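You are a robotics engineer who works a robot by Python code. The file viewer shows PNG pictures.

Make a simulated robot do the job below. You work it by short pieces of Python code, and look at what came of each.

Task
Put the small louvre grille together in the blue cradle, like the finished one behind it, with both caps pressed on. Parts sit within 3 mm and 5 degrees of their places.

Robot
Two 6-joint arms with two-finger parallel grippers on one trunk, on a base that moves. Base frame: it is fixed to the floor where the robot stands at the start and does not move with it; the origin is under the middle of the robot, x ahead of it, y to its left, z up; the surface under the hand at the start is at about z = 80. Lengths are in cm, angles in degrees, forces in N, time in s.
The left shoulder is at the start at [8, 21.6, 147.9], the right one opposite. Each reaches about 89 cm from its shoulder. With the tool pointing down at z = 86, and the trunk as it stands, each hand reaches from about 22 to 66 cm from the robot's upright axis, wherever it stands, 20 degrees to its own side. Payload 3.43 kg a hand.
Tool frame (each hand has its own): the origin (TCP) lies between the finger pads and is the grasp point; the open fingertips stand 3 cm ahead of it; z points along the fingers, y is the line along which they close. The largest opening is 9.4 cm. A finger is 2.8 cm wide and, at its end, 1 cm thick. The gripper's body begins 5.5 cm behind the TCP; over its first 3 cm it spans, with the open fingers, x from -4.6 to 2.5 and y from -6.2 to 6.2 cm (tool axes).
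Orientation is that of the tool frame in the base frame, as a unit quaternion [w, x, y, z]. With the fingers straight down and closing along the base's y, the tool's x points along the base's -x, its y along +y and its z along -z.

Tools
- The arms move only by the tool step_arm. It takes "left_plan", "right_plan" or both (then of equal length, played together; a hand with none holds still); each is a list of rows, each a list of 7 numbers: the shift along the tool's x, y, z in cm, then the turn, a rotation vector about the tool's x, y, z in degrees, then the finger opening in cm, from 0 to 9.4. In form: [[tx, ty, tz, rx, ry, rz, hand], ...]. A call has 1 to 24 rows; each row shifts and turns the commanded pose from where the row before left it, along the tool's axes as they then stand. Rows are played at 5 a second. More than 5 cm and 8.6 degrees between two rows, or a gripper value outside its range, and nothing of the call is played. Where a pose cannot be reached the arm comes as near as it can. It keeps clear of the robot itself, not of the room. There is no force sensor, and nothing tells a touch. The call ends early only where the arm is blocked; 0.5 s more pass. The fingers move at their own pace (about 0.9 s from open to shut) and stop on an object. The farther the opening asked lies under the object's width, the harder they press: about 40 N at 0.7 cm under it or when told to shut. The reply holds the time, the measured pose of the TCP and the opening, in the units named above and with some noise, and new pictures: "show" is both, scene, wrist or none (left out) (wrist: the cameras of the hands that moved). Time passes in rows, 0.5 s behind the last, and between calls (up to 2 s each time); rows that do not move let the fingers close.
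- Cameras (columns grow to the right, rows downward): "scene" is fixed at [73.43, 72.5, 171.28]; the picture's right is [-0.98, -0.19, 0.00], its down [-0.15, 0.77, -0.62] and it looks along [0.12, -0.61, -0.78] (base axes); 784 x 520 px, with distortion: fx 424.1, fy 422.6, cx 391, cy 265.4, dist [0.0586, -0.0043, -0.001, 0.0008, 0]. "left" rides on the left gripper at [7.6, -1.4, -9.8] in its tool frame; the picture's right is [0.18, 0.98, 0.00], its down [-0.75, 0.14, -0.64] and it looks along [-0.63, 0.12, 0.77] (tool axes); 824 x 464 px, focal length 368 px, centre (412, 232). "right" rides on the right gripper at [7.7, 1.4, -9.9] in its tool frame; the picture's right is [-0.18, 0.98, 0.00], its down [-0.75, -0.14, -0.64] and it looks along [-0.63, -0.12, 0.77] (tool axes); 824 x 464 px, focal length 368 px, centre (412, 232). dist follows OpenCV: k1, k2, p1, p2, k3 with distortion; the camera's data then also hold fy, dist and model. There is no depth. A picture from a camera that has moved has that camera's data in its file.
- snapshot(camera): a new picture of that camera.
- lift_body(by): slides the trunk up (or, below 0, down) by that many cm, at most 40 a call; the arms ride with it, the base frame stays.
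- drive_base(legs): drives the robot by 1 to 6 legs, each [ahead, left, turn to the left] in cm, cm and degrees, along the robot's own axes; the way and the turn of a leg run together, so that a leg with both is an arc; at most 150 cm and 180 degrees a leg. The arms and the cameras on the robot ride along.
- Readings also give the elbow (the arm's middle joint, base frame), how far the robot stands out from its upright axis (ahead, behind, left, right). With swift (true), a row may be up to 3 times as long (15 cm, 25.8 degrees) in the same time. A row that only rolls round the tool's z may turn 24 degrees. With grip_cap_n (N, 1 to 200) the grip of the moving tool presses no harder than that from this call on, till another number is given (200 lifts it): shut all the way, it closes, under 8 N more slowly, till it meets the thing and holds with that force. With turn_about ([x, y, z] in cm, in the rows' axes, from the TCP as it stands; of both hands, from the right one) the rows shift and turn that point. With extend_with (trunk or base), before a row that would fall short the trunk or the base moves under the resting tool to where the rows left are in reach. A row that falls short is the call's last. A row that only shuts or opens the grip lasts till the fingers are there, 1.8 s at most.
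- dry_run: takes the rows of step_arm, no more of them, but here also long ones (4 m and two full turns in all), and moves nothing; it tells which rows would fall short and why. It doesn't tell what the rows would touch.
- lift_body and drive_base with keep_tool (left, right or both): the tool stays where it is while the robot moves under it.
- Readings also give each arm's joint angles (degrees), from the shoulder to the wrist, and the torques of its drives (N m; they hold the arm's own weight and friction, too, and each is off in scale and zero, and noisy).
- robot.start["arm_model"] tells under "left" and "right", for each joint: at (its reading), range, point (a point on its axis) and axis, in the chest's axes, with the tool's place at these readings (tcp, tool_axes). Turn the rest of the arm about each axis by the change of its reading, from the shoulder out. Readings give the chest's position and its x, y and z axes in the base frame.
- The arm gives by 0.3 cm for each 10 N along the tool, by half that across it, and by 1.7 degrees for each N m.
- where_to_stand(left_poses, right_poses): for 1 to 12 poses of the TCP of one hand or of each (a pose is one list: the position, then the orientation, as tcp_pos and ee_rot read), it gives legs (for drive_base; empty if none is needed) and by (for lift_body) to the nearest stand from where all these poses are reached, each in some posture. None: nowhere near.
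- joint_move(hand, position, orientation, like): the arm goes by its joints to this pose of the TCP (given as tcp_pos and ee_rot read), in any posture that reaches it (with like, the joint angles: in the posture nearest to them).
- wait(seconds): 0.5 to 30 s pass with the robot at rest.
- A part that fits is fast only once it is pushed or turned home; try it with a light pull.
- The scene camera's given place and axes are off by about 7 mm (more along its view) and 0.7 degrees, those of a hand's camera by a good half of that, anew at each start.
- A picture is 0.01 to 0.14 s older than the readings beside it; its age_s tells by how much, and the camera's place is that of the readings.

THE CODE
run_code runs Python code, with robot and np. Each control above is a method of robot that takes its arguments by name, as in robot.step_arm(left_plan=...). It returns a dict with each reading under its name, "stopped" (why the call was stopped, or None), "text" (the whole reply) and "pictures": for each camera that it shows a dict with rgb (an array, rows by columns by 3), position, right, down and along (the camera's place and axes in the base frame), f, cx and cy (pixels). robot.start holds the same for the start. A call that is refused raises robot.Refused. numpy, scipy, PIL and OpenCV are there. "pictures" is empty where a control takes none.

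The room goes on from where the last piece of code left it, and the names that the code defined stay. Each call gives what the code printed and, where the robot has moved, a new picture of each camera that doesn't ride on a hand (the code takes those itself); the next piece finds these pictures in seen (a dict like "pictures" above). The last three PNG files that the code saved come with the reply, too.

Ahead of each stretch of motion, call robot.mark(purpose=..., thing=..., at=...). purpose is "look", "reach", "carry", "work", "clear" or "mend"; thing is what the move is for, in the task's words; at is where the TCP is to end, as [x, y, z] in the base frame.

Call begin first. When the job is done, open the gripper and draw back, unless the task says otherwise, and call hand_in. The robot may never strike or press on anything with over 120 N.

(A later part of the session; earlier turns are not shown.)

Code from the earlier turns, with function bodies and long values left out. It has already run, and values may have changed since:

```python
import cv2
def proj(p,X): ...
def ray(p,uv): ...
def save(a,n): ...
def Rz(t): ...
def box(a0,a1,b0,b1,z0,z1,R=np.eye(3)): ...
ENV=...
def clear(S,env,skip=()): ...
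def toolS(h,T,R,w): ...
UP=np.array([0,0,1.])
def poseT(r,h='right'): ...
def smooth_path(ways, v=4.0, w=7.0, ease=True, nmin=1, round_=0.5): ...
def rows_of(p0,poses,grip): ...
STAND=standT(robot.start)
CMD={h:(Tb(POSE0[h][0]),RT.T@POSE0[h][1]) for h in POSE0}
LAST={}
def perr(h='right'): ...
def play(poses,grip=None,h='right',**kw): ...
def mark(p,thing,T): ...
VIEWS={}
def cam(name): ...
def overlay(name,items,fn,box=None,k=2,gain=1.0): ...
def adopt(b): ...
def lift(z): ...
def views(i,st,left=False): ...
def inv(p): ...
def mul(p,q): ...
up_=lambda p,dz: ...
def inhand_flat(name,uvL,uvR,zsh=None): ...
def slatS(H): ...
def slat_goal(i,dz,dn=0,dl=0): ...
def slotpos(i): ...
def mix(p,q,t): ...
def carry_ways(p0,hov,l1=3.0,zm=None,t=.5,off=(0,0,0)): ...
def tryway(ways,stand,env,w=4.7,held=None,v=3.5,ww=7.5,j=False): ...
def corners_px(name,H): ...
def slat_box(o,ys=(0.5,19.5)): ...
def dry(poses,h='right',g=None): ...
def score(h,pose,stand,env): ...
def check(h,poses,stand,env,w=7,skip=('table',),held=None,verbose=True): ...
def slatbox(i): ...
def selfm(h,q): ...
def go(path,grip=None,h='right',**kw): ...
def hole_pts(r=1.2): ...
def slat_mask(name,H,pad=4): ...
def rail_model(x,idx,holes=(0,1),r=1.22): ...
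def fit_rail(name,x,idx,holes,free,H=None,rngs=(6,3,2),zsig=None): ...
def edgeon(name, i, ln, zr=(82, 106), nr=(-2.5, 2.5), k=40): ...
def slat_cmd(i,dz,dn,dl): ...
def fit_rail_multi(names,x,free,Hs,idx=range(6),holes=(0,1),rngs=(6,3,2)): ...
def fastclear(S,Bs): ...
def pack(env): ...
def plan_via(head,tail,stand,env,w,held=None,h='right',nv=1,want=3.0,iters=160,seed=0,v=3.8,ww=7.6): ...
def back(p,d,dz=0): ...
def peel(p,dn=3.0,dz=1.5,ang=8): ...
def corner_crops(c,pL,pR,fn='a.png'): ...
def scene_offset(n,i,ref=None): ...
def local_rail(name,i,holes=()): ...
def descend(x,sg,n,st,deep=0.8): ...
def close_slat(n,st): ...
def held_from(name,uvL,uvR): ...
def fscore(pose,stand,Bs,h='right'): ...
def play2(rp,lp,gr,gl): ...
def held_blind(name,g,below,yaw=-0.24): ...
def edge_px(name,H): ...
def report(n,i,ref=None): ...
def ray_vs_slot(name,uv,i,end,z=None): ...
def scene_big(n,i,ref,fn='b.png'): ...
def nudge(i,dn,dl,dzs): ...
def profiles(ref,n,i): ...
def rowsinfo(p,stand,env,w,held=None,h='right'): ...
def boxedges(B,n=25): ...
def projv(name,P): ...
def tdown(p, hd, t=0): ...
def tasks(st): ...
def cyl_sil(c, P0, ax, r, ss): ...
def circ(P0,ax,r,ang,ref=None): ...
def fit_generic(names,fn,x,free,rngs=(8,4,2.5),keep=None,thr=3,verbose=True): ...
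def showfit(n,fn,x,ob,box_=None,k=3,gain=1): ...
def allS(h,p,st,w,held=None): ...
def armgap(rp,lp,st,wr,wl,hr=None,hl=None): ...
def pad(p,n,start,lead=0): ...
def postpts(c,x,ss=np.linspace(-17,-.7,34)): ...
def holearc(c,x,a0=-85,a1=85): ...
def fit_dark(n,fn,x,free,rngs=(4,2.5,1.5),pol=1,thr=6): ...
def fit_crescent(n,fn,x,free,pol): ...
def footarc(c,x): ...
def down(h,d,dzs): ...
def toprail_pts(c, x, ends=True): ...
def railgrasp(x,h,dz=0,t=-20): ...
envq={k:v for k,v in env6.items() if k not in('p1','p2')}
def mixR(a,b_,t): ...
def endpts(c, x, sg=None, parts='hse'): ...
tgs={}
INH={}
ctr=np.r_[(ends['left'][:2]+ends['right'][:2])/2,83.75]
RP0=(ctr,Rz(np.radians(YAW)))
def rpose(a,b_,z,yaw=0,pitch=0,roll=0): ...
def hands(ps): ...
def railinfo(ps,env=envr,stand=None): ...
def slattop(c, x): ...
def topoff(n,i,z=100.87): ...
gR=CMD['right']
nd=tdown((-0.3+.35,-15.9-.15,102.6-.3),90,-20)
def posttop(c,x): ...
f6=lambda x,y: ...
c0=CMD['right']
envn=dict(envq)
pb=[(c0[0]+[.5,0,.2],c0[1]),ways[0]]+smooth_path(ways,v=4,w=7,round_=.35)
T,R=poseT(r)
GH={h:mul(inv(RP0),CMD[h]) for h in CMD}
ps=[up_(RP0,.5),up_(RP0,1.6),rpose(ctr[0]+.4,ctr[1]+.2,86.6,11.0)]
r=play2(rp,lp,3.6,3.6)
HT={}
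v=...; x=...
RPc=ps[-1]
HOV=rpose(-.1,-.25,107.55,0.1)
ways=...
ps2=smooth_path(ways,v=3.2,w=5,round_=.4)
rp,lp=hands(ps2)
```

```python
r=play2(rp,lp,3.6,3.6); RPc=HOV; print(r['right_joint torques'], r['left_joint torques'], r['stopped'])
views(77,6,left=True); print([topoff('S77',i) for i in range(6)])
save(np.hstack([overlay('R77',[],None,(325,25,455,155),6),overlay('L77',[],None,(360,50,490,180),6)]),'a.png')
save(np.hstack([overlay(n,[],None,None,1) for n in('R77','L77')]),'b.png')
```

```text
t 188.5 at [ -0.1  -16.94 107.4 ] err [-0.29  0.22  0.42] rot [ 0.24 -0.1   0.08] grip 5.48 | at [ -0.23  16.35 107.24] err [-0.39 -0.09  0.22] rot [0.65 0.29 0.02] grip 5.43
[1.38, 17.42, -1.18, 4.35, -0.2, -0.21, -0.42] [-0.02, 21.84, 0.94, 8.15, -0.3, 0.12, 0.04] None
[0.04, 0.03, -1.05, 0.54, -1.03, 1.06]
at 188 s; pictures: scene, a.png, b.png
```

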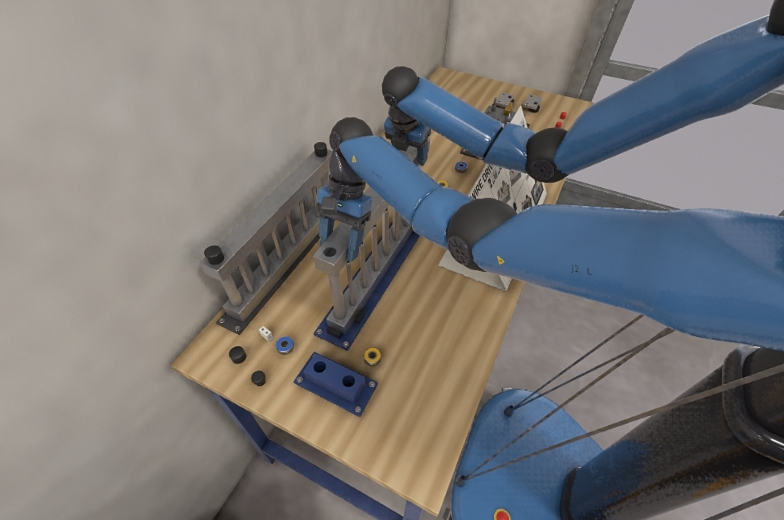

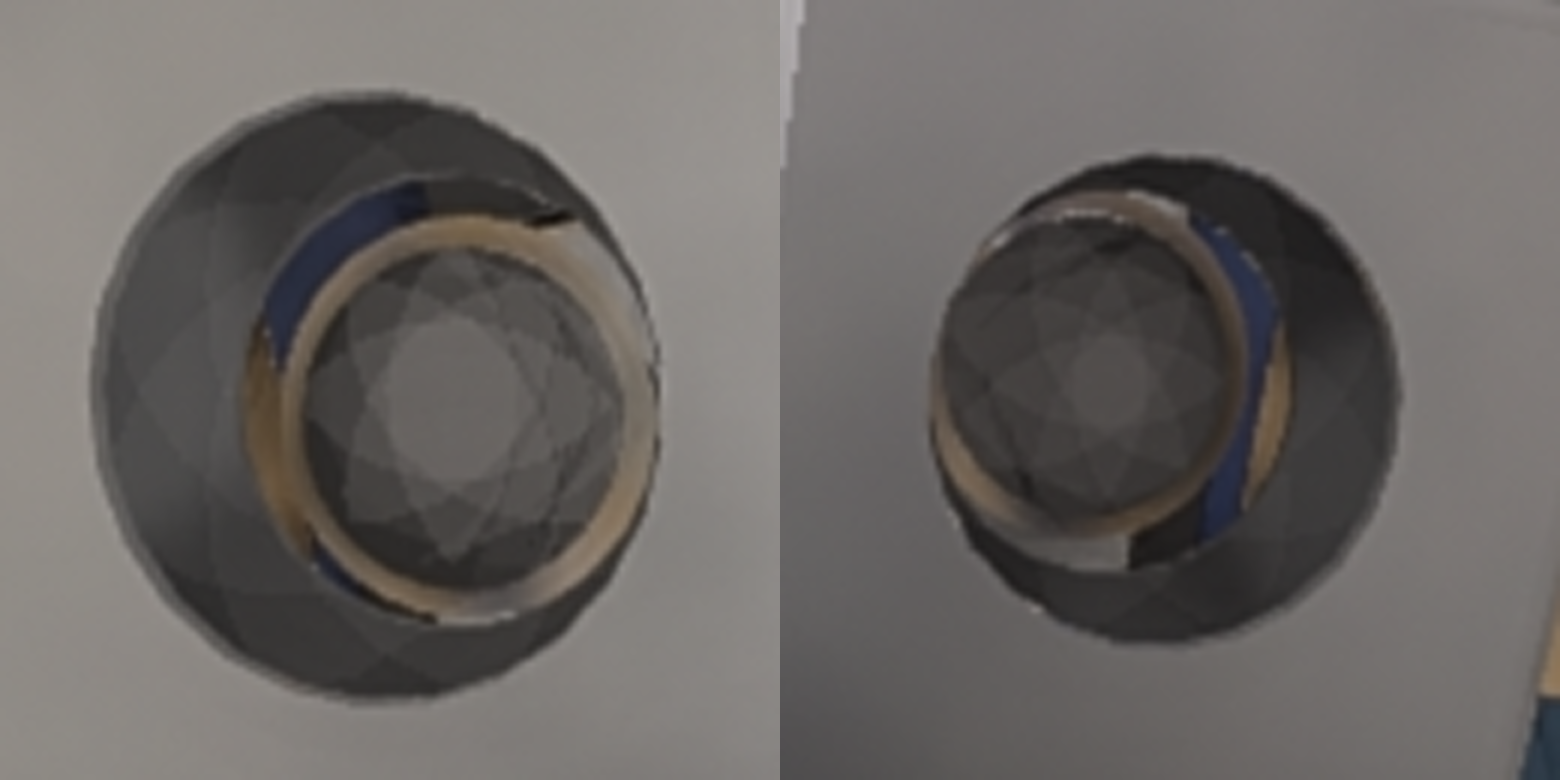

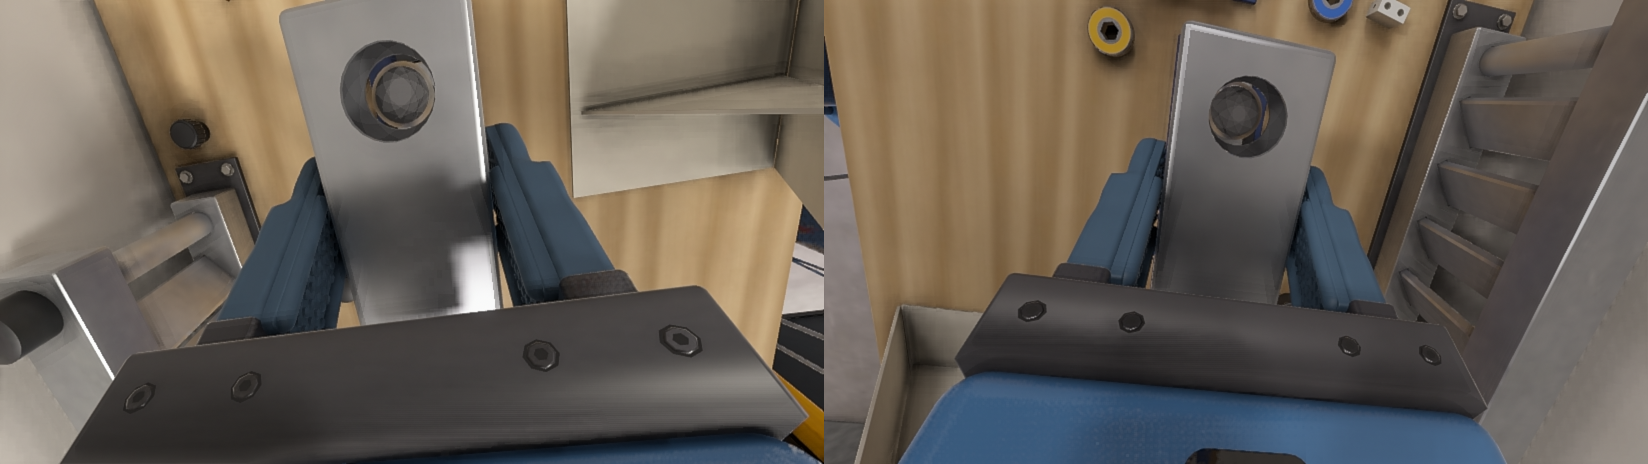

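```python
def ring(c,x): return circ(np.array(x[:3]),UP*1.,x[3],np.arange(0,360,8))
HB={}
for h,n in(('right','R75'),('left','L75')):
    v=VIEWS[n]; top=v['T']+v['R']@HT[h]
    x,ob=fit_dark(n,ring,[top[0],top[1],79.95,1.28],[0,1,3],(4,2.5,1.5),pol=1,thr=8); HB[h]=v['R'].T@(x[:3]-v['T']); print(h,'lower rim - upper rim',(x[:3]-top).round(2))
def through(n,h,p0,show=None):
    v=VIEWS[n]; hb=v['T']+v['R']@HB[h]; ht=v['T']+v['R']@HT[h]
    x,ob=fit_dark(n,ring,[*p0,102.9,1.04],[0,1,3],(4,2.5,1.5),pol=1,thr=5)
    print(h,'hole bottom',hb.round(2),'top',ht.round(2),'post - hole',(x[:3]-hb).round(2))
    c=cam(n); return x,hb,overlay(n,[(proj(c,ring(c,x)[0]),(255,0,0)),(proj(c,ring(c,[*hb,1.28])[0]),(0,255,0)),(proj(c,ring(c,[*ht,1.28])[0]),(0,255,255))],None,(325,25,455,155) if h=='right' else (360,50,490,180),6)
oR=through('R77','right',(-.15,-20.7)); oL=through('L77','left',(-.3,20.3)); save(np.hstack([oR[2],oL[2]]),'a.png')
```

```text
R75 [-23.317, -1.321, 79.95, 1.283] 45 0.22
right lower rim - upper rim [-0.    0.01 -3.8 ]
L75 [-31.212, 38.937, 79.95, 1.279] 44 0.22
left lower rim - upper rim [ 0.02 -0.   -3.8 ]
R77 [-0.072, -20.731, 102.9, 1.051] 45 0.11
right hole bottom [ -0.07 -20.79 103.86] top [ -0.07 -20.81 107.66] post - hole [-0.01  0.06 -0.96]
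L77 [-0.357, 20.19, 102.9, 1.056] 34 0.24
left hole bottom [ -0.21  20.15 103.61] top [ -0.19  20.13 107.41] post - hole [-0.15  0.04 -0.71]
at 188 s; pictures: a.png
```

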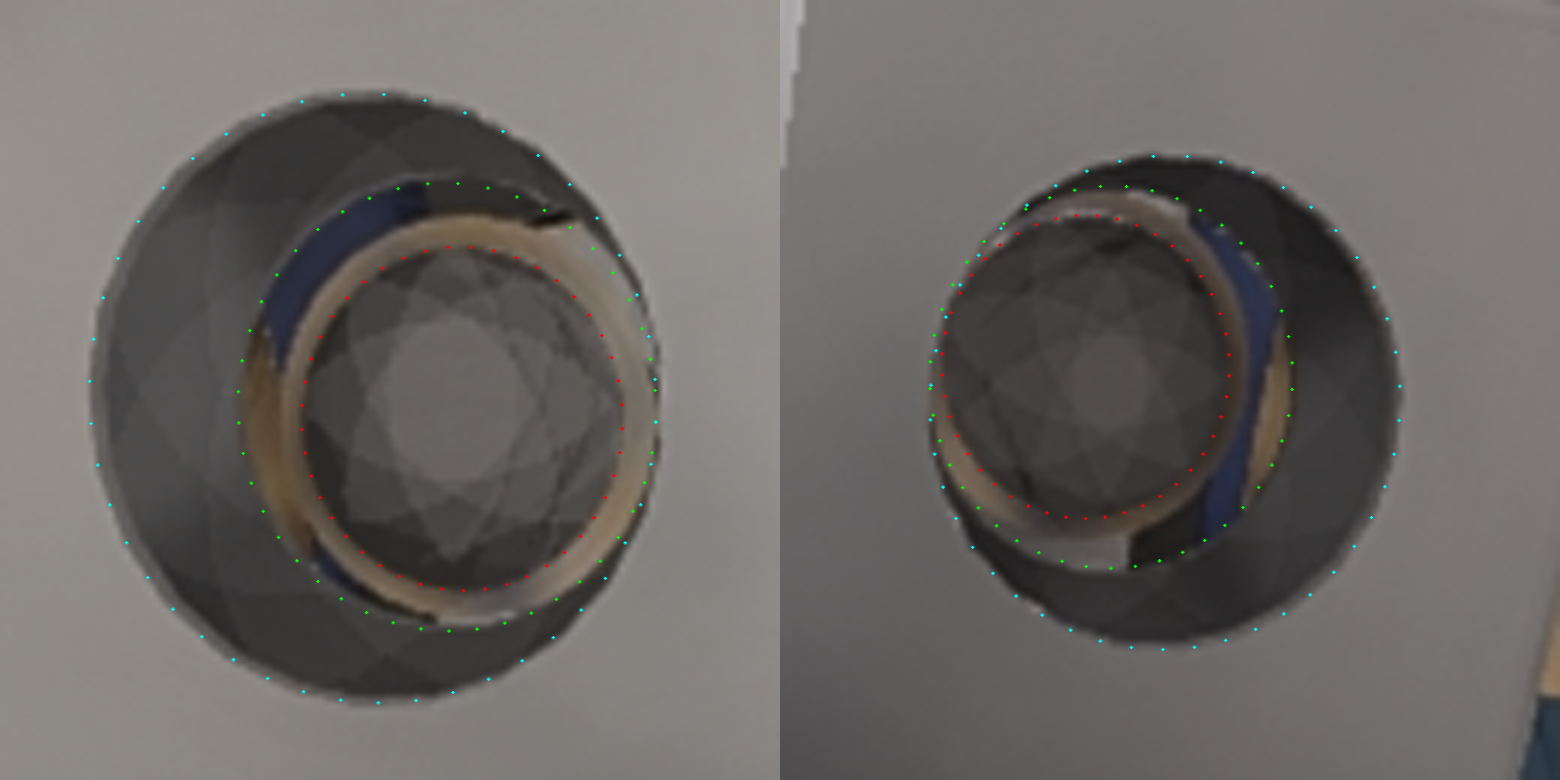

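```python
RA,RB,RY,RPI=-.175,-.19,.28,.25
ps3=[rpose(RA,RB,z,RY,RPI) for z in(107.2,106.7,106.1,105.4)]; rp,lp=hands(ps3)
mark('carry','top rail',rp[-1][0]); r=play2(rp,lp,3.6,3.6); print(r['right_joint torques'], r['left_joint torques'])
views(78,6,left=True)
oR=through('R78','right',(-.07,-20.73)); oL=through('L78','left',(-.35,20.19)); save(np.hstack([oR[2],oL[2]]),'a.png')
save(overlay('S78',[],None,(305,200,420,350),6),'b.png')
```

```text
t 189.6 at [ -0.02 -16.94 105.16] err [-0.18  0.15  0.4 ] rot [ 0.32 -0.04 -0.02] grip 5.48 | at [ -0.17  16.44 105.22] err [-0.21 -0.06  0.28] rot [ 0.33  0.17 -0.02] grip 5.43
[1.26, 16.33, -0.64, 4.93, -0.74, -0.26, -0.31] [0.28, 21.59, 0.46, 9.48, -0.42, 0.02, 0.16]
R78 [-0.07, -20.73, 102.9, 1.04] 0 nan
right hole bottom [  0.02 -20.77 101.6 ] top [  0.02 -20.81 105.4 ] post - hole [-0.09  0.04  1.3 ]
L78 [-0.136, 20.099, 102.9, 1.303] 19 0.27
left hole bottom [ -0.15  20.24 101.59] top [ -0.14  20.22 105.39] post - hole [ 0.02 -0.14  1.31]
at 190 s; pictures: scene, a.png, b.png
```

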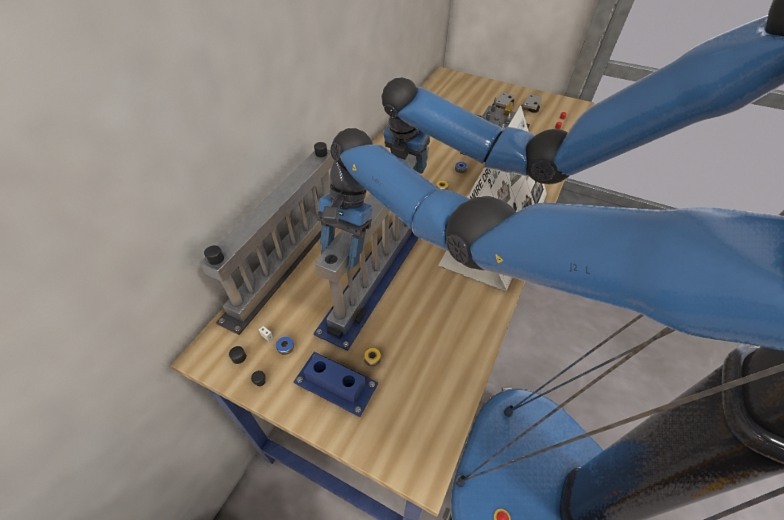

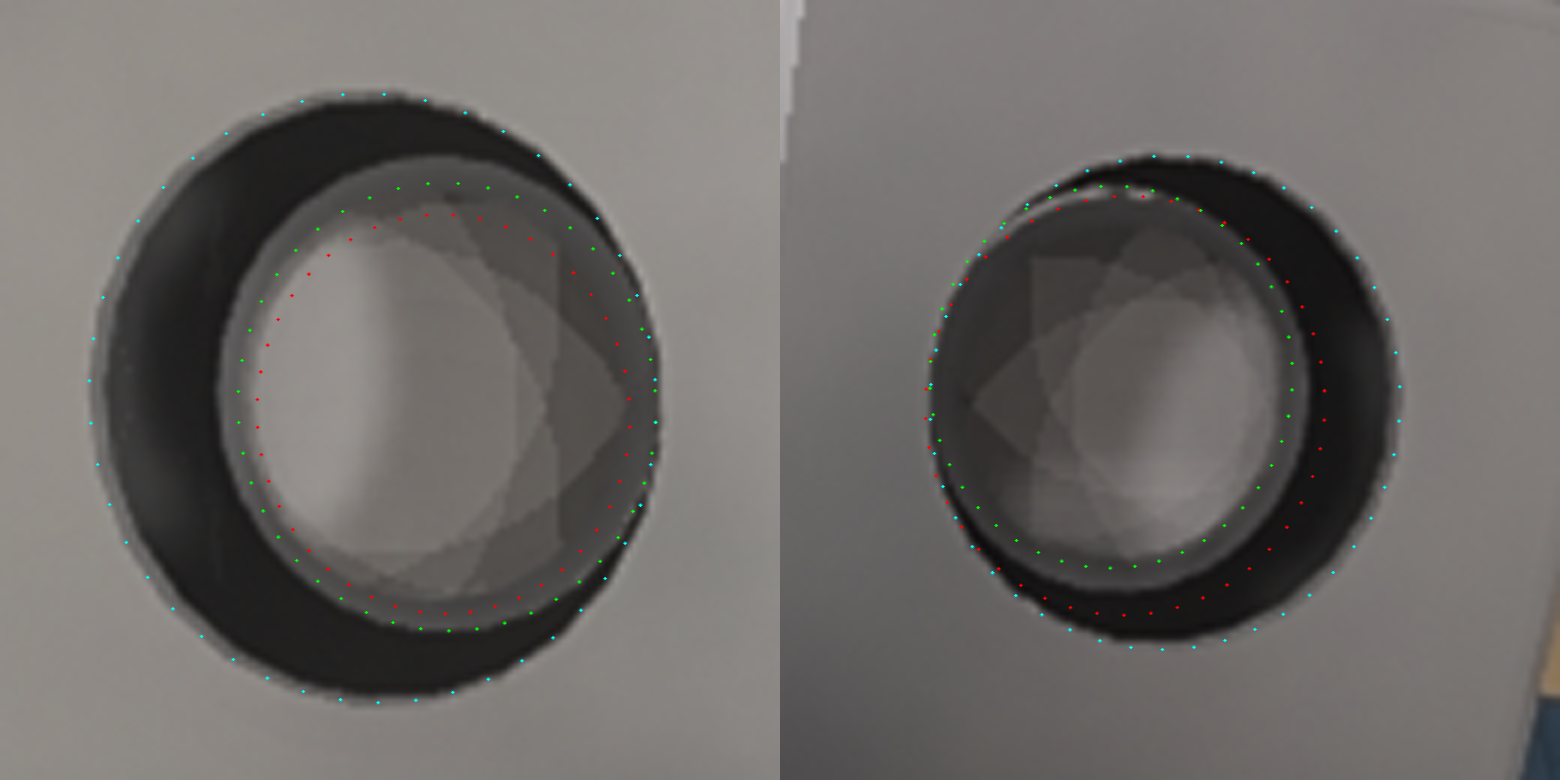

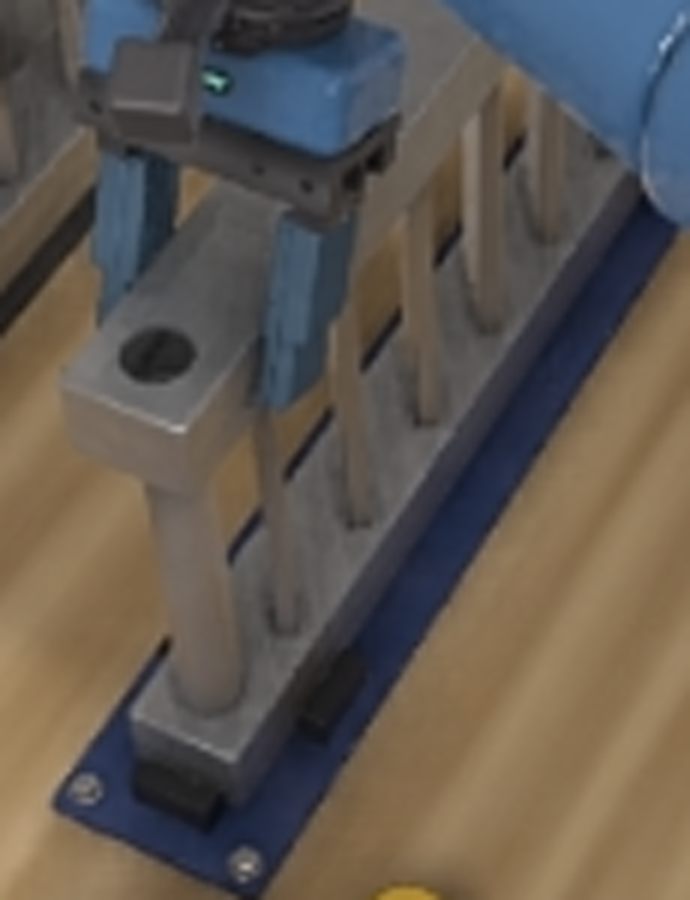

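```python
ps3=[rpose(RA,RB,z,RY,RPI) for z in(105.0,104.6,104.3,104.1)]; rp,lp=hands(ps3)
mark('work','top rail',rp[-1][0]); r=play2(rp,lp,3.6,3.6); print(r['right_joint torques'], r['left_joint torques'])
views(79,6,left=True); save(np.hstack([overlay('R79',[],None,(325,25,455,155),5),overlay('L79',[],None,(360,50,490,180),5)]),'a.png')
```

```text
t 190.9 at [ -0.07 -16.89 103.85] err [-0.24  0.2   0.39] rot [ 0.27 -0.29  0.02] grip 5.48 | at [ -0.16  16.37 103.81] err [-0.2  -0.13  0.17] rot [ 0.33  0.17 -0.02] grip 5.43
[0.8, 15.95, -0.9, 3.99, -0.57, -0.37, -0.44] [0.76, 22.28, 0.73, 8.07, -0.61, 0.0, 0.09]
at 191 s; pictures: scene, a.png
```

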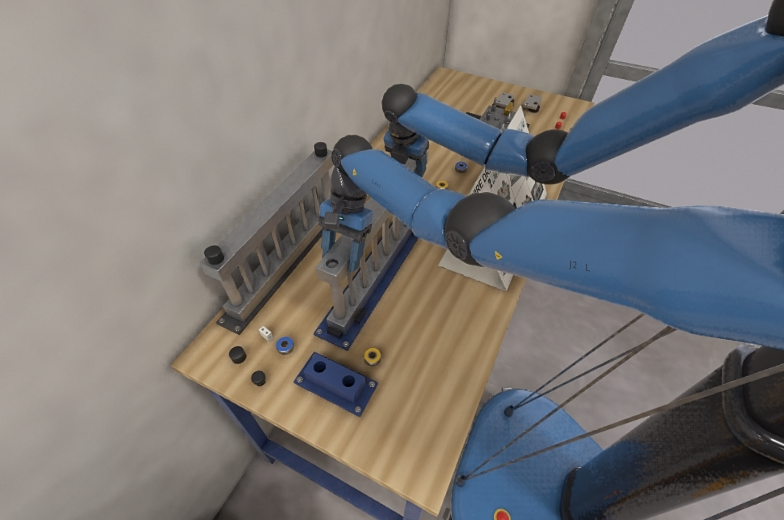

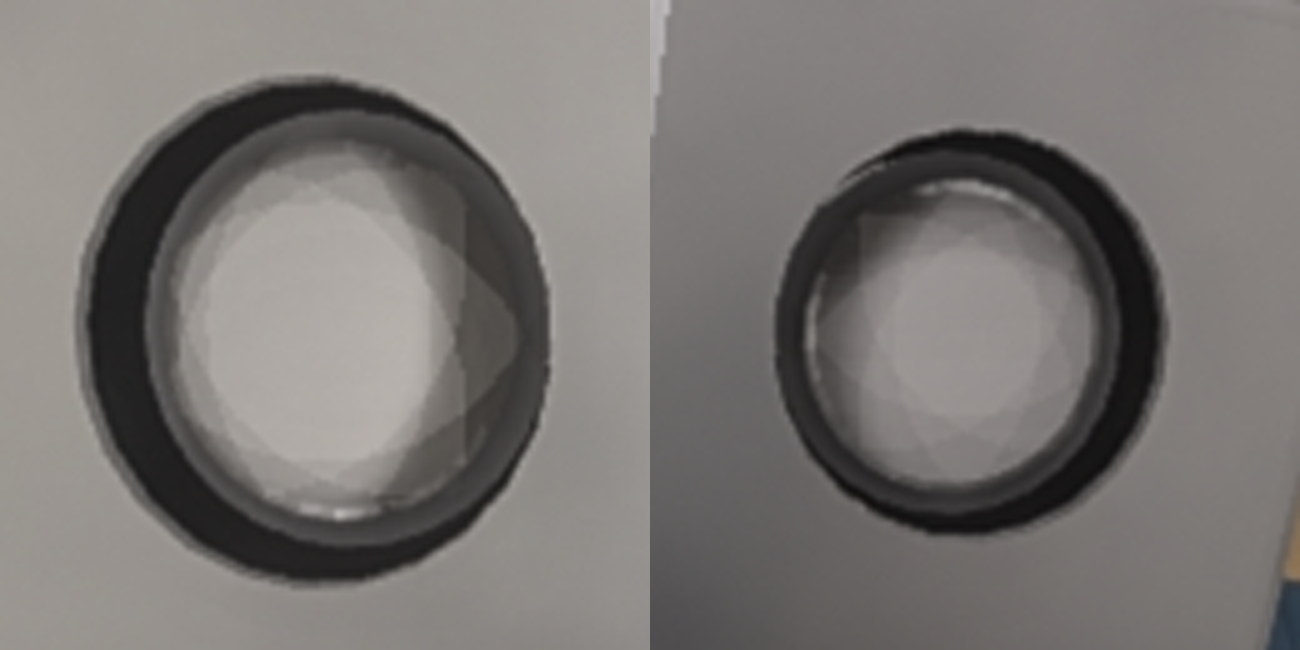

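```python
ps3=[rpose(RA,RB,z,RY,RPI) for z in(103.5,102.6,101.8,101.25,100.9,100.7)]; rp,lp=hands(ps3)
mark('work','top rail',rp[-1][0]); r=play2(rp,lp,3.6,3.6); print(r['right_joint torques'], r['left_joint torques'])
views(80,6,left=True); save(np.hstack([overlay(n,[],None,(280,0,560,330),3) for n in('R80','L80')]),'a.png')
for h,n in(('right','R80'),('left','L80')): v=VIEWS[n]; print(h,v['T']+v['R']@HT[h])
```

```text
t 192.6 at [ -0.28 -16.78 100.53] err [-0.44  0.31  0.47] rot [ 0.39 -0.47  0.31] grip 5.48 | at [ -0.5   16.42 100.7 ] err [-0.53 -0.08  0.46] rot [ 0.28 -0.12  0.18] grip 5.43
[1.51, 14.46, -1.05, 3.64, -0.29, -0.33, -0.31] [0.4, 21.11, 1.11, 6.87, -0.55, -0.35, 0.06]
right [ -0.22 -20.65 100.77]
left [ -0.49  20.2  100.86]
at 193 s; pictures: scene, a.png
```

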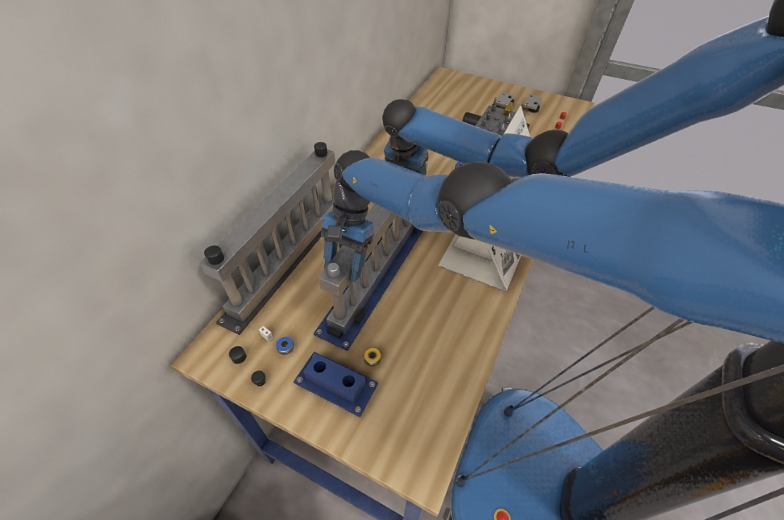

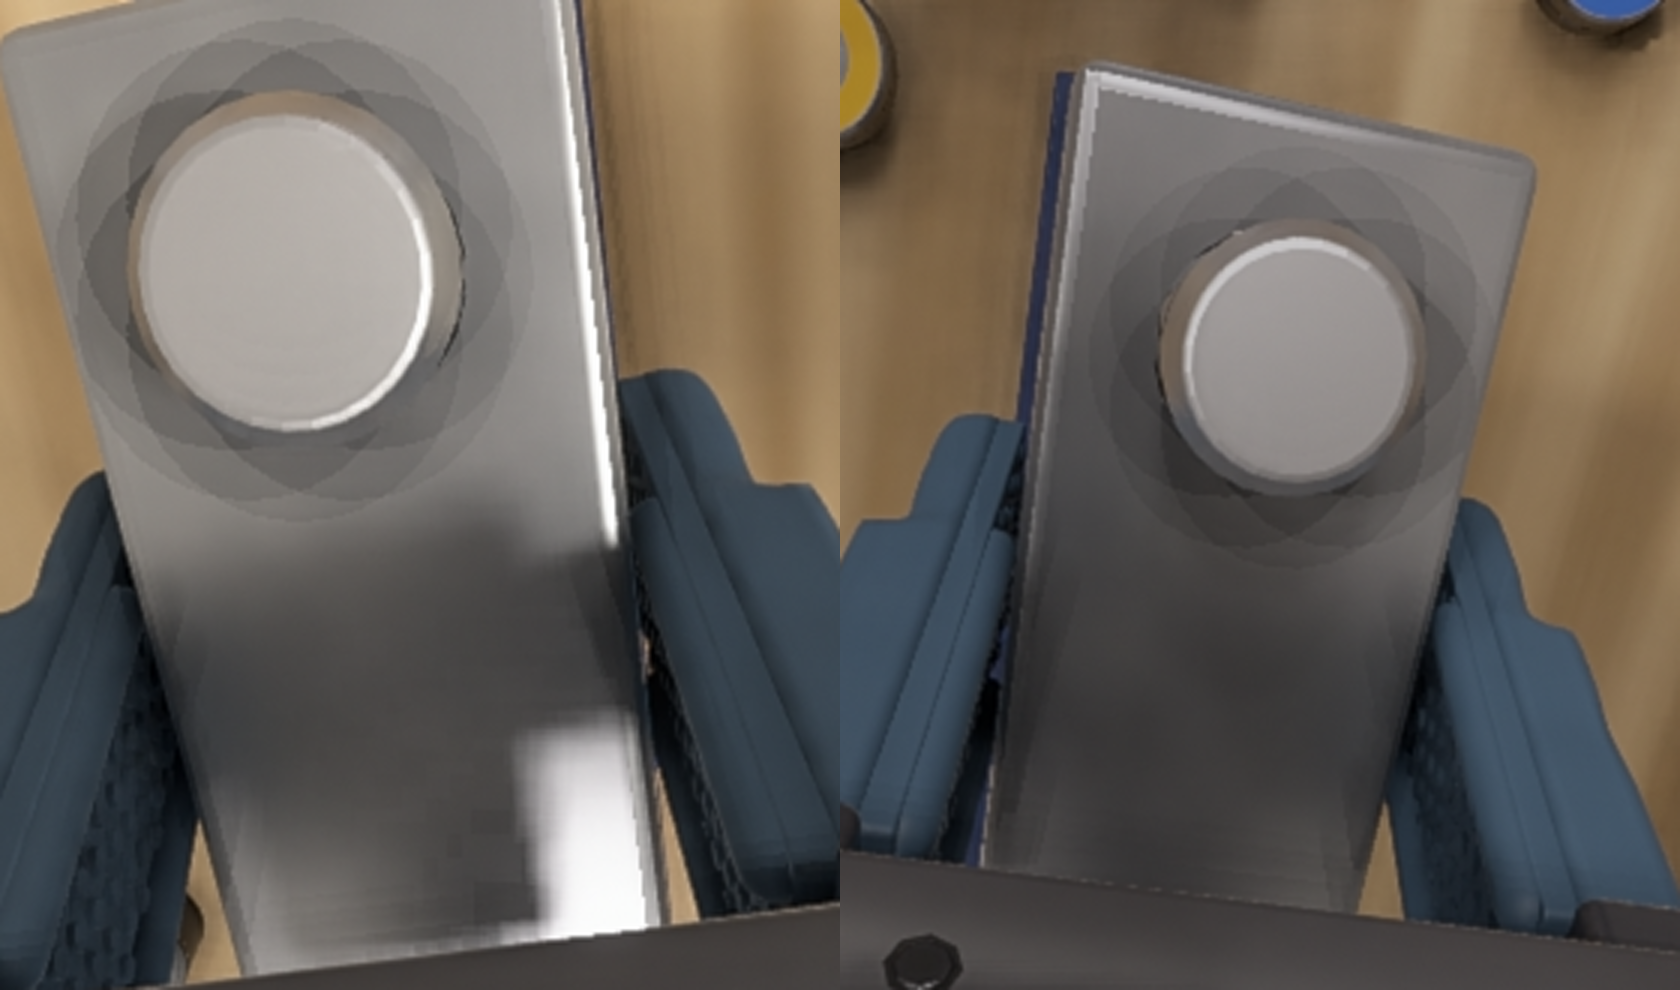

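```python
ps3=[rpose(RA+.04,RB,z,RY,RPI) for z in(100.45,100.25)]; rp,lp=hands(ps3)
mark('work','top rail',rp[-1][0]); r=play2(rp,lp,3.6,3.6); print(r['right_joint torques'], r['left_joint torques'])
views(81,6,left=True)
for h,n in(('right','R81'),('left','L81')):
    v=VIEWS[n]; ht=v['T']+v['R']@HT[h]; x,ob=fit_dark(n,ring,[ht[0],ht[1],102.9,1.06],[0,1,2],(5,3,1.5),pol=-1,thr=4); print(h,ht)
print('left post in scene, before and now'); 
def postside(c,x): 
    ax=np.array([np.tan(np.radians(x[4])),np.tan(np.radians(x[5])),1]); ax/=np.linalg.norm(ax); return cyl_sil(c,np.array(x[:3]),ax,x[3],np.linspace(-17,-8.5,24))
for n in('S70','S81'):
    x,ob=fit_dark(n,ring,[-.14,20.1,102.9,1.06],[0,1],(2,1.5),pol=-1,thr=3)
save(np.hstack([overlay(n,[],None,(312,250,372,340),9) for n in('S70','S81')]),'a.png')
```

```text
NOT PLAYED left hand would fall short: row 1 (row 1: the arm is stretched; short by 0.4 cm and 0.0 degrees; the last pose is in reach with the trunk moved by -15.0 cm; with extend_with the robot looks for a place from which the rows are in reach)
Traceback (most recent call last):
  File "code170", line 2, in <module>
    mark('work','top rail',rp[-1][0]); r=play2(rp,lp,3.6,3.6); print(r['right_joint torques'], r['left_joint torques'])
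                                                                     ~^^^^^^^^^^^^^^^^^^^^^^^
TypeError: 'NoneType' object is not subscriptable
at 193 s; pictures: scene
```

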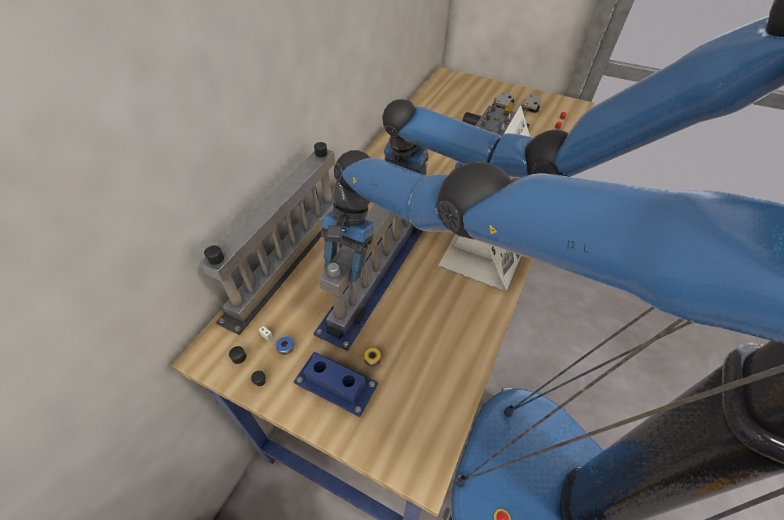

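```python
print(LAST['r']['left_joint angles'],STAND)
r=lift(STAND[3]-0.5); print(perr('left')); print(r['right_joint torques'], r['left_joint torques'])
views(81,6,left=True)
for h,n in(('right','R81'),('left','L81'),('right','R80'),('left','L80')):
    v=VIEWS[n]; ht=v['T']+v['R']@HT[h]; x,ob=fit_dark(n,ring,[ht[0],ht[1],102.9,1.06],[0,1,2],(5,3,1.5),pol=-1,thr=4); print(h,ht,'post above rail',round(x[2]-ht[2],2))
for n in('S70','S80','S81'):
    x,ob=fit_dark(n,ring,[-.14,20.1,102.9,1.06],[0,1],(2,1.5),pol=-1,thr=3)
save(np.hstack([overlay(n,[],None,(312,250,372,340),9) for n in('S70','S81')]),'a.png')
```

```text
[-27.0, 56.0, 0.0, 15.9, -18.4, -81.4, -58.9] (np.float64(-63.10272620047578), np.float64(14.60293385322588), np.float64(0.8959109070083641), np.float64(150.62))
t 193.2 chest z 150.17 at [ -0.27 -16.79 100.55] err [-0.43  0.31  0.99] rot [ 0.34 -0.75  0.19] grip 5.48
at [ -0.52  16.41 100.69] err [-0.56 -0.09  0.95] rot [ 0.16 -0.46  0.13] grip 5.43
[-0.09, 10.22, -0.54, 0.11, 0.56, -0.24, -0.37] [0.6, 15.86, 0.46, 4.58, 0.07, 0.11, 0.07]
R81 [-0.204, -20.68, 102.938, 1.06] 45 0.16
right [ -0.22 -20.65 100.79] post above rail 2.15
L81 [-0.472, 20.207, 102.949, 1.06] 43 0.21
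left [ -0.51  20.19 100.85] post above rail 2.1
R80 [-0.234, -20.667, 102.909, 1.06] 45 0.17
right [ -0.22 -20.65 100.77] post above rail 2.14
L80 [-0.468, 20.227, 102.934, 1.06] 43 0.25
left [ -0.49  20.2  100.86] post above rail 2.07
S70 [-0.167, 20.073, 102.9, 1.06] 45 0.22
S80 [-0.335, 20.224, 102.9, 1.06] 45 0.39
S81 [-0.316, 20.187, 102.9, 1.06] 45 0.33
at 193 s; pictures: scene, a.png
```

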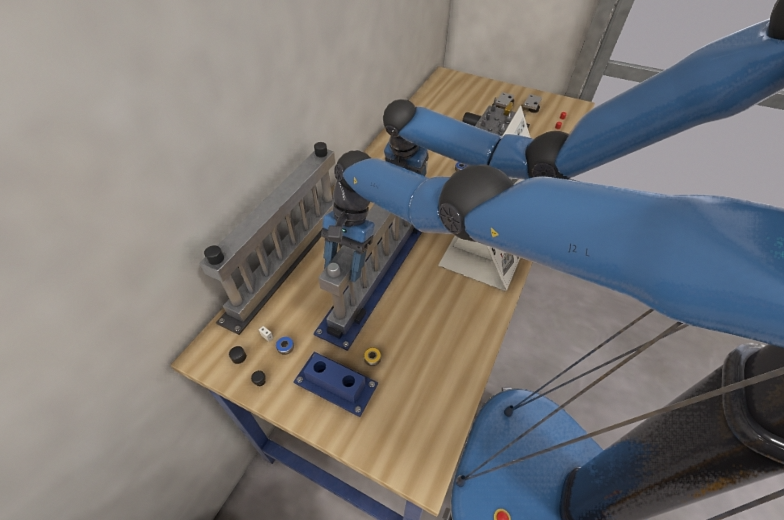

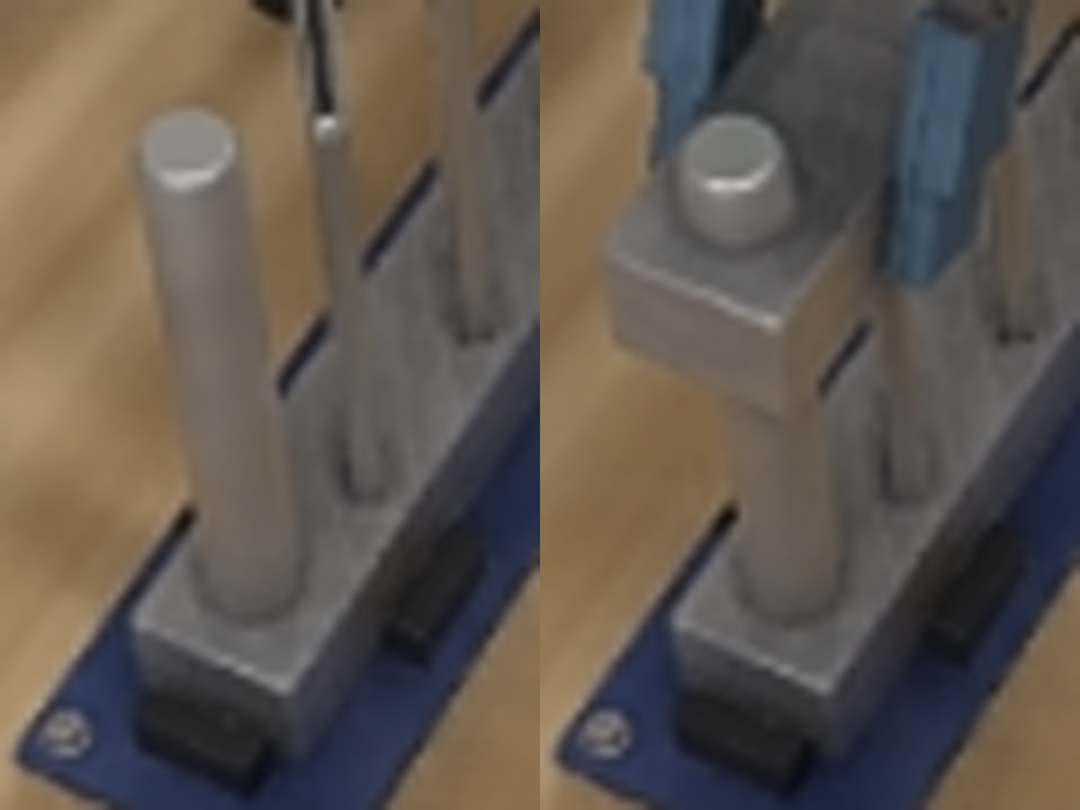

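```python
def cappts(c,x):
    # x: a,b,z of the top, radius, height
    P0=np.array(x[:3]); o=c['position']-P0
    A=cyl_sil(c,P0,UP*1.,x[3],np.linspace(-x[4]+.3,-.35,6)); Q=circ(P0-[0,0,.05],UP*1.,x[3]-.05,np.linspace(105,255,14),o); Q2=circ(P0-[0,0,x[4]],UP*1.,x[3],np.linspace(-75,75,14),o)
    return [np.vstack(z) for z in zip(A,Q,Q2)]
def fit_cap(names,x0,free,rngs=(8,4,2),zb=79.95):
    fn=lambda c,x:cappts(c,[x[0],x[1],zb+x[3],x[2],x[3]])
    x,ob=fit_generic(names,fn,x0,free,rngs,thr=6); return x,ob,fn
ims=[]
for n,bx in(('R60',(520,45,600,115)),('L61',(255,108,335,178)),('S70',(222,340,254,368))):
    x,ob,fn=fit_cap([n],[16.2,38.4,1.55,2.5],[0,1,2,3]); ims.append(cv2.resize(showfit(n,fn,x,ob,bx,6 if n[0]!='S' else 15),(480,420)))
x,ob,fn=fit_cap(['S70'],[11.8,-1.9,1.55,2.5],[0,1]); x,ob,fn=fit_cap(['R72'],[11.8,-1.9,1.55,2.5],[0,1])
save(np.hstack(ims),'a.png')
# the stays' anchors on the base, in the robot's own axes
def inrobot(name,uv,st):
    c=cam(name); d=ray(c,uv); R=Rz(-np.radians(st[2])); return R@(c['position']-[st[0],st[1],0]),R@d
def tri2(o):
    A=sum(np.eye(3)-np.outer(d,d) for p,d in o); b_=sum((np.eye(3)-np.outer(d,d))@p for p,d in o); return np.linalg.solve(A,b_)
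C2=(-66.46,-48.35,29.87); Dn=STAND
print(tri2([inrobot('S53',(543,291),C2),inrobot('S70',(509,410),Dn)]),tri2([inrobot('S53',(543,352),C2),inrobot('S70',(461,481),Dn)]))
save(np.hstack([overlay('S53',[],None,(500,100,784,440),2),overlay('S78',[],None,(440,180,784,520),2)]),'b.png')
```

```text
['R60'] [16.692, 38.325, 1.631, 2.419] 40 0.15
['L61'] [16.491, 38.357, 1.622, 2.414] 38 0.13
['S70'] [16.555, 38.395, 1.629, 2.481] 40 0.14
['S70'] [12.017, -1.91, 1.55, 2.5] 38 0.23
['R72'] [11.78, -1.847, 1.55, 2.5] 25 0.28
[ 15.6  -15.15  30.58] [22.74 11.4  29.67]
at 193 s; pictures: a.png, b.png
```

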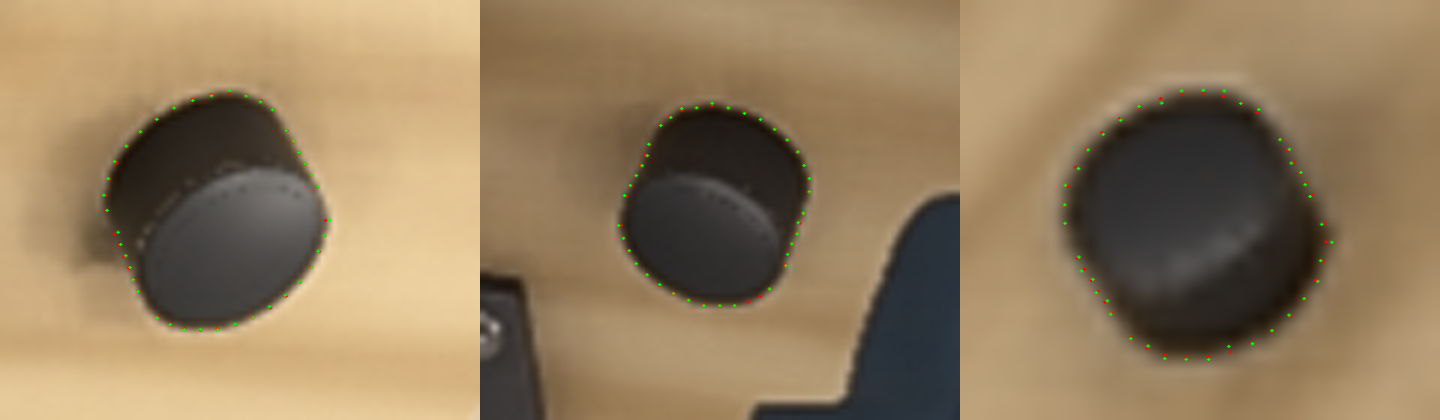

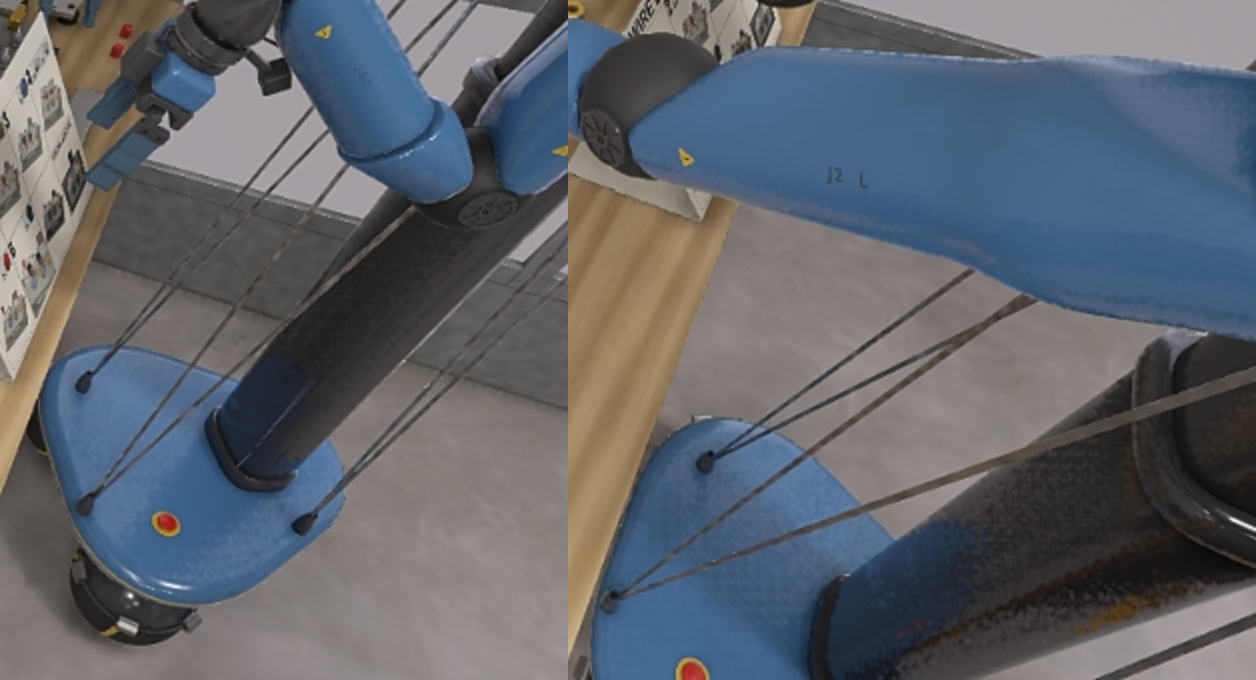

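```python
A2=np.array([22.74,11.4,29.67]); A1=np.array([15.6,-15.15,30.58])
g1=lambda x,y:(500+x/2,100+y/2); g2=lambda x,y:(440+(x-568)/2,180+y/2)
def stay(A,u1,u2):
    ns=[]
    for nm,uv,st in(('S53',u1,C2),('S78',u2,Dn)):
        p,d=inrobot(nm,uv,st); ns.append(np.cross(d,A-p))
    t=np.cross(*ns); t/=t[2]; return A+t*(78-A[2])
STAYS=[stay(A2,g1(330,135),g2(1030,297)),stay(A2,g1(415,205),g2(1256,375)),stay(A1,g1(280,150),g2(970,272)),stay(A1,g1(325,135),g2(975,335))]; print(np.round(STAYS,1))
CAP1=np.array([11.95,-1.9]); CAP2=np.array([16.55,38.35]); PL=np.array([-.15,20.25]); PR=np.array([-.07,-20.73])
envF={k:v for k,v in ENV.items() if k not in('p1','p2','toprail','cap1','cap2')}; envF['grille']=box(-2.6,2.4,-23.4,22.9,80,100.85); envF['pl']=box(-1.8,1.5,18.6,21.9,80,103.3); envF['pr']=box(-1.7,1.6,-22.4,-19.1,80,103.3)
envF['mbase']=box(20,28,-18.5,33,79.9,81.5); BF=pack(envF)
def cappose(ab,zb,hd,t,gap=0.2):
    # the lowest fingertip corner stands gap above the cap's lower rim; the cap's axis passes the middle of the fingertips' region
    R=tdown((0,0,0),hd,t)[1]; tr=np.radians(abs(t)); low=3*np.cos(tr)+1.4*np.sin(tr); m=R@[0,0,2.0]
    return np.array([ab[0]-m[0],ab[1]-m[1],zb+gap+low]),R
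def captasks(h,st):
    o={}
    o['c1']=max((round(min(fscore(cappose(CAP1,z,hd,0),st,BF,h) for z in(79.95,85)),1),hd) for hd in(-90,90))
    o['pr']=round(min(fscore(cappose(PR,z,o['c1'][1],0),st,BF,h) for z in(100.3,104.2)),1)
    best=(-9,)
    for hd in(-20,0,20,40):
        for t in(10,15,20,25):
            s=min([fscore(cappose(CAP2,79.95,hd,t),st,BF,h)]+[fscore(cappose(PL,z,hd,t),st,BF,h) for z in(100.3,104.2)]); best=max(best,(round(min(s,4),1),-t,hd))
    o['c2']=best; return min(o['c1'][0],o['pr'],best[0]),o
res=[]
for h,hs,bs in(('left',(-35,-45,-55,-65),(-3,1,5,9)),('right',(40,50,60),(5,9))):
  for hd in hs:
    for a in(-57,-55):
      for b_ in bs:
        for z in(150.5,147.5):
            reach=max((Rz(np.radians(hd))@s)[0] for s in STAYS)+a
            m,o=captasks(h,(a,b_,hd,z)); res.append((float(m),h,(a,b_,hd,z),round(float(reach),1),o))
res.sort(key=lambda x:-x[0])
for x in res[:14]: print(x[:4],{k:np.array(v).tolist() for k,v in x[4].items()})
```

```text
[[  6.2  -6.2  78. ]
 [ 12.5  11.9  78. ]
 [  9.4 -11.8  78. ]
 [  2.4 -15.1  78. ]]
(1.9, 'left', (-57, 9, -55, 150.5), -40.0) {'c1': [2.6, 90.0], 'pr': 1.9, 'c2': [3.4, -25.0, 40.0]}
(1.5, 'left', (-57, 9, -45, 147.5), -39.7) {'c1': [2.7, 90.0], 'pr': 1.5, 'c2': [4, -20, 20]}
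(1.5, 'left', (-55, 5, -45, 150.5), -37.7) {'c1': [2.6, 90.0], 'pr': 1.5, 'c2': [3.5, -20.0, 40.0]}
(1.1, 'left', (-55, 5, -35, 147.5), -37.9) {'c1': [2.4, 90.0], 'pr': 1.1, 'c2': [4, -20, 20]}
(1.1, 'left', (-55, 9, -55, 150.5), -38.0) {'c1': [2.0, 90.0], 'pr': 1.1, 'c2': [3.6, -15.0, 40.0]}
(0.4, 'left', (-55, 9, -45, 147.5), -37.7) {'c1': [1.5, 90.0], 'pr': 0.4, 'c2': [4, -20, 20]}
(-2.2, 'left', (-57, 9, -65, 150.5), -40.9) {'c1': [2.0, 90.0], 'pr': 0.0, 'c2': [-2.2, -25.0, 20.0]}
(-9.0, 'left', (-57, -3, -35, 150.5), -39.9) {'c1': [-9, 90], 'pr': 1.5, 'c2': [-9, -10, 40]}
(-9.0, 'left', (-57, -3, -35, 147.5), -39.9) {'c1': [1.9, 90.0], 'pr': -9, 'c2': [-9, -10, 40]}
(-9.0, 'left', (-57, 1, -35, 150.5), -39.9) {'c1': [-9, 90], 'pr': 3.2, 'c2': [-9, -10, 40]}
(-9.0, 'left', (-57, 1, -35, 147.5), -39.9) {'c1': [-9, 90], 'pr': 0.1, 'c2': [4, -25, 20]}
(-9.0, 'left', (-57, 5, -35, 150.5), -39.9) {'c1': [-9, 90], 'pr': 5.4, 'c2': [-9, -10, 40]}
(-9.0, 'left', (-57, 5, -35, 147.5), -39.9) {'c1': [-9, 90], 'pr': 2.3, 'c2': [4, -20, 20]}
(-9.0, 'left', (-57, 9, -35, 150.5), -39.9) {'c1': [-9, 90], 'pr': 8.2, 'c2': [4, -25, 20]}
at 193 s; pictures: none, as the robot has not moved
```

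```python
envT2={k:v for k,v in envF.items() if k!='table'}; BT2=pack(envT2)
C1OPT=[(hd,t) for hd in(-100,-90,-75,-60) for t in(0,8,15) if fastclear(toolS('left',*cappose(CAP1,79.95,hd,t),5.0),BT2)>2.2 and fastclear(toolS('left',*cappose(CAP1,88,hd,t),5.0),BT2)>2.2]; print(C1OPT)
def captasks(h,st):
    o={}
    o['c1']=max((round(min(min(fscore(cappose(CAP1,z,hd,t),st,BF,h) for z in(79.95,85)),min(fscore(cappose(p,z,hd,t),st,BF,h) for p,z in((PR,100.3),(PR,104.2),(PR+[4,3],104.4)))),1),hd,t) for hd,t in C1OPT)
    best=(-9,)
    for hd in(0,20,40):
        for t in(15,20,25):
            s=min([fscore(cappose(CAP2,79.95,hd,t),st,BF,h)]+[fscore(cappose(PL,z,hd,t),st,BF,h) for z in(100.3,104.2)]); best=max(best,(round(min(s,4),1),-t,-hd))
    o['c2']=best; return min(o['c1'][0],best[0]),o
res=[]
for hd in(-35,-42,-50,-58):
    for a in(-57,-55.5):
      for b_ in (3,6,9,12):
        for z in(150.1,148):
            if np.hypot(a+32,b_-41)<37: continue
            reach=max((Rz(np.radians(hd))@s)[0] for s in STAYS)+a
            m,o=captasks('left',(a,b_,hd,z)); res.append((float(m),(a,b_,hd,z),round(float(reach),1),o))
res.sort(key=lambda x:-x[0])
for x in res[:14]: print(x[:3],{k:np.array(v).tolist() for k,v in x[3].items()})
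```

```text
[(-100, 0), (-100, 8), (-100, 15), (-90, 0), (-90, 8), (-90, 15), (-75, 0), (-75, 8), (-75, 15)]
(3.0, (-55.5, 12, -50, 150.1), -38.3) {'c1': [3.0, -100.0, 15.0], 'c2': [4, -15, 0]}
(2.8, (-57, 6, -50, 150.1), -39.8) {'c1': [2.8, -100.0, 15.0], 'c2': [3.4, -25.0, -40.0]}
(2.8, (-57, 9, -50, 150.1), -39.8) {'c1': [2.8, -90.0, 8.0], 'c2': [4, -20, -20]}
(2.8, (-57, 12, -58, 150.1), -40.2) {'c1': [2.8, -100.0, 8.0], 'c2': [4, -20, -40]}
(2.7, (-55.5, 6, -42, 150.1), -38.2) {'c1': [2.7, -90.0, 8.0], 'c2': [4, -20, -20]}
(2.7, (-55.5, 9, -42, 150.1), -38.2) {'c1': [2.7, -75.0, 8.0], 'c2': [4, -15, -20]}
(2.7, (-55.5, 12, -42, 148), -38.2) {'c1': [2.7, -90.0, 8.0], 'c2': [4, -20, 0]}
(2.6, (-55.5, 6, -35, 148), -38.4) {'c1': [2.6, -90.0, 8.0], 'c2': [4, -20, 0]}
(2.6, (-55.5, 3, -42, 150.1), -38.2) {'c1': [2.6, -100.0, 15.0], 'c2': [3.5, -25.0, -40.0]}
(2.5, (-57, 6, -42, 148), -39.7) {'c1': [2.5, -100.0, 15.0], 'c2': [4, -20, 0]}
(2.4, (-57, 3, -35, 148), -39.9) {'c1': [2.4, -90.0, 15.0], 'c2': [4, -25, -20]}
(2.4, (-55.5, 3, -35, 148), -38.4) {'c1': [2.4, -100.0, 8.0], 'c2': [4, -20, 0]}
(2.4, (-57, 12, -50, 148), -39.8) {'c1': [2.4, -100.0, 8.0], 'c2': [4, -20, 0]}
(2.4, (-55.5, 9, -50, 150.1), -38.3) {'c1': [2.4, -100.0, 8.0], 'c2': [4, -15, -20]}
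at 193 s; pictures: none, as the robot has not moved
```

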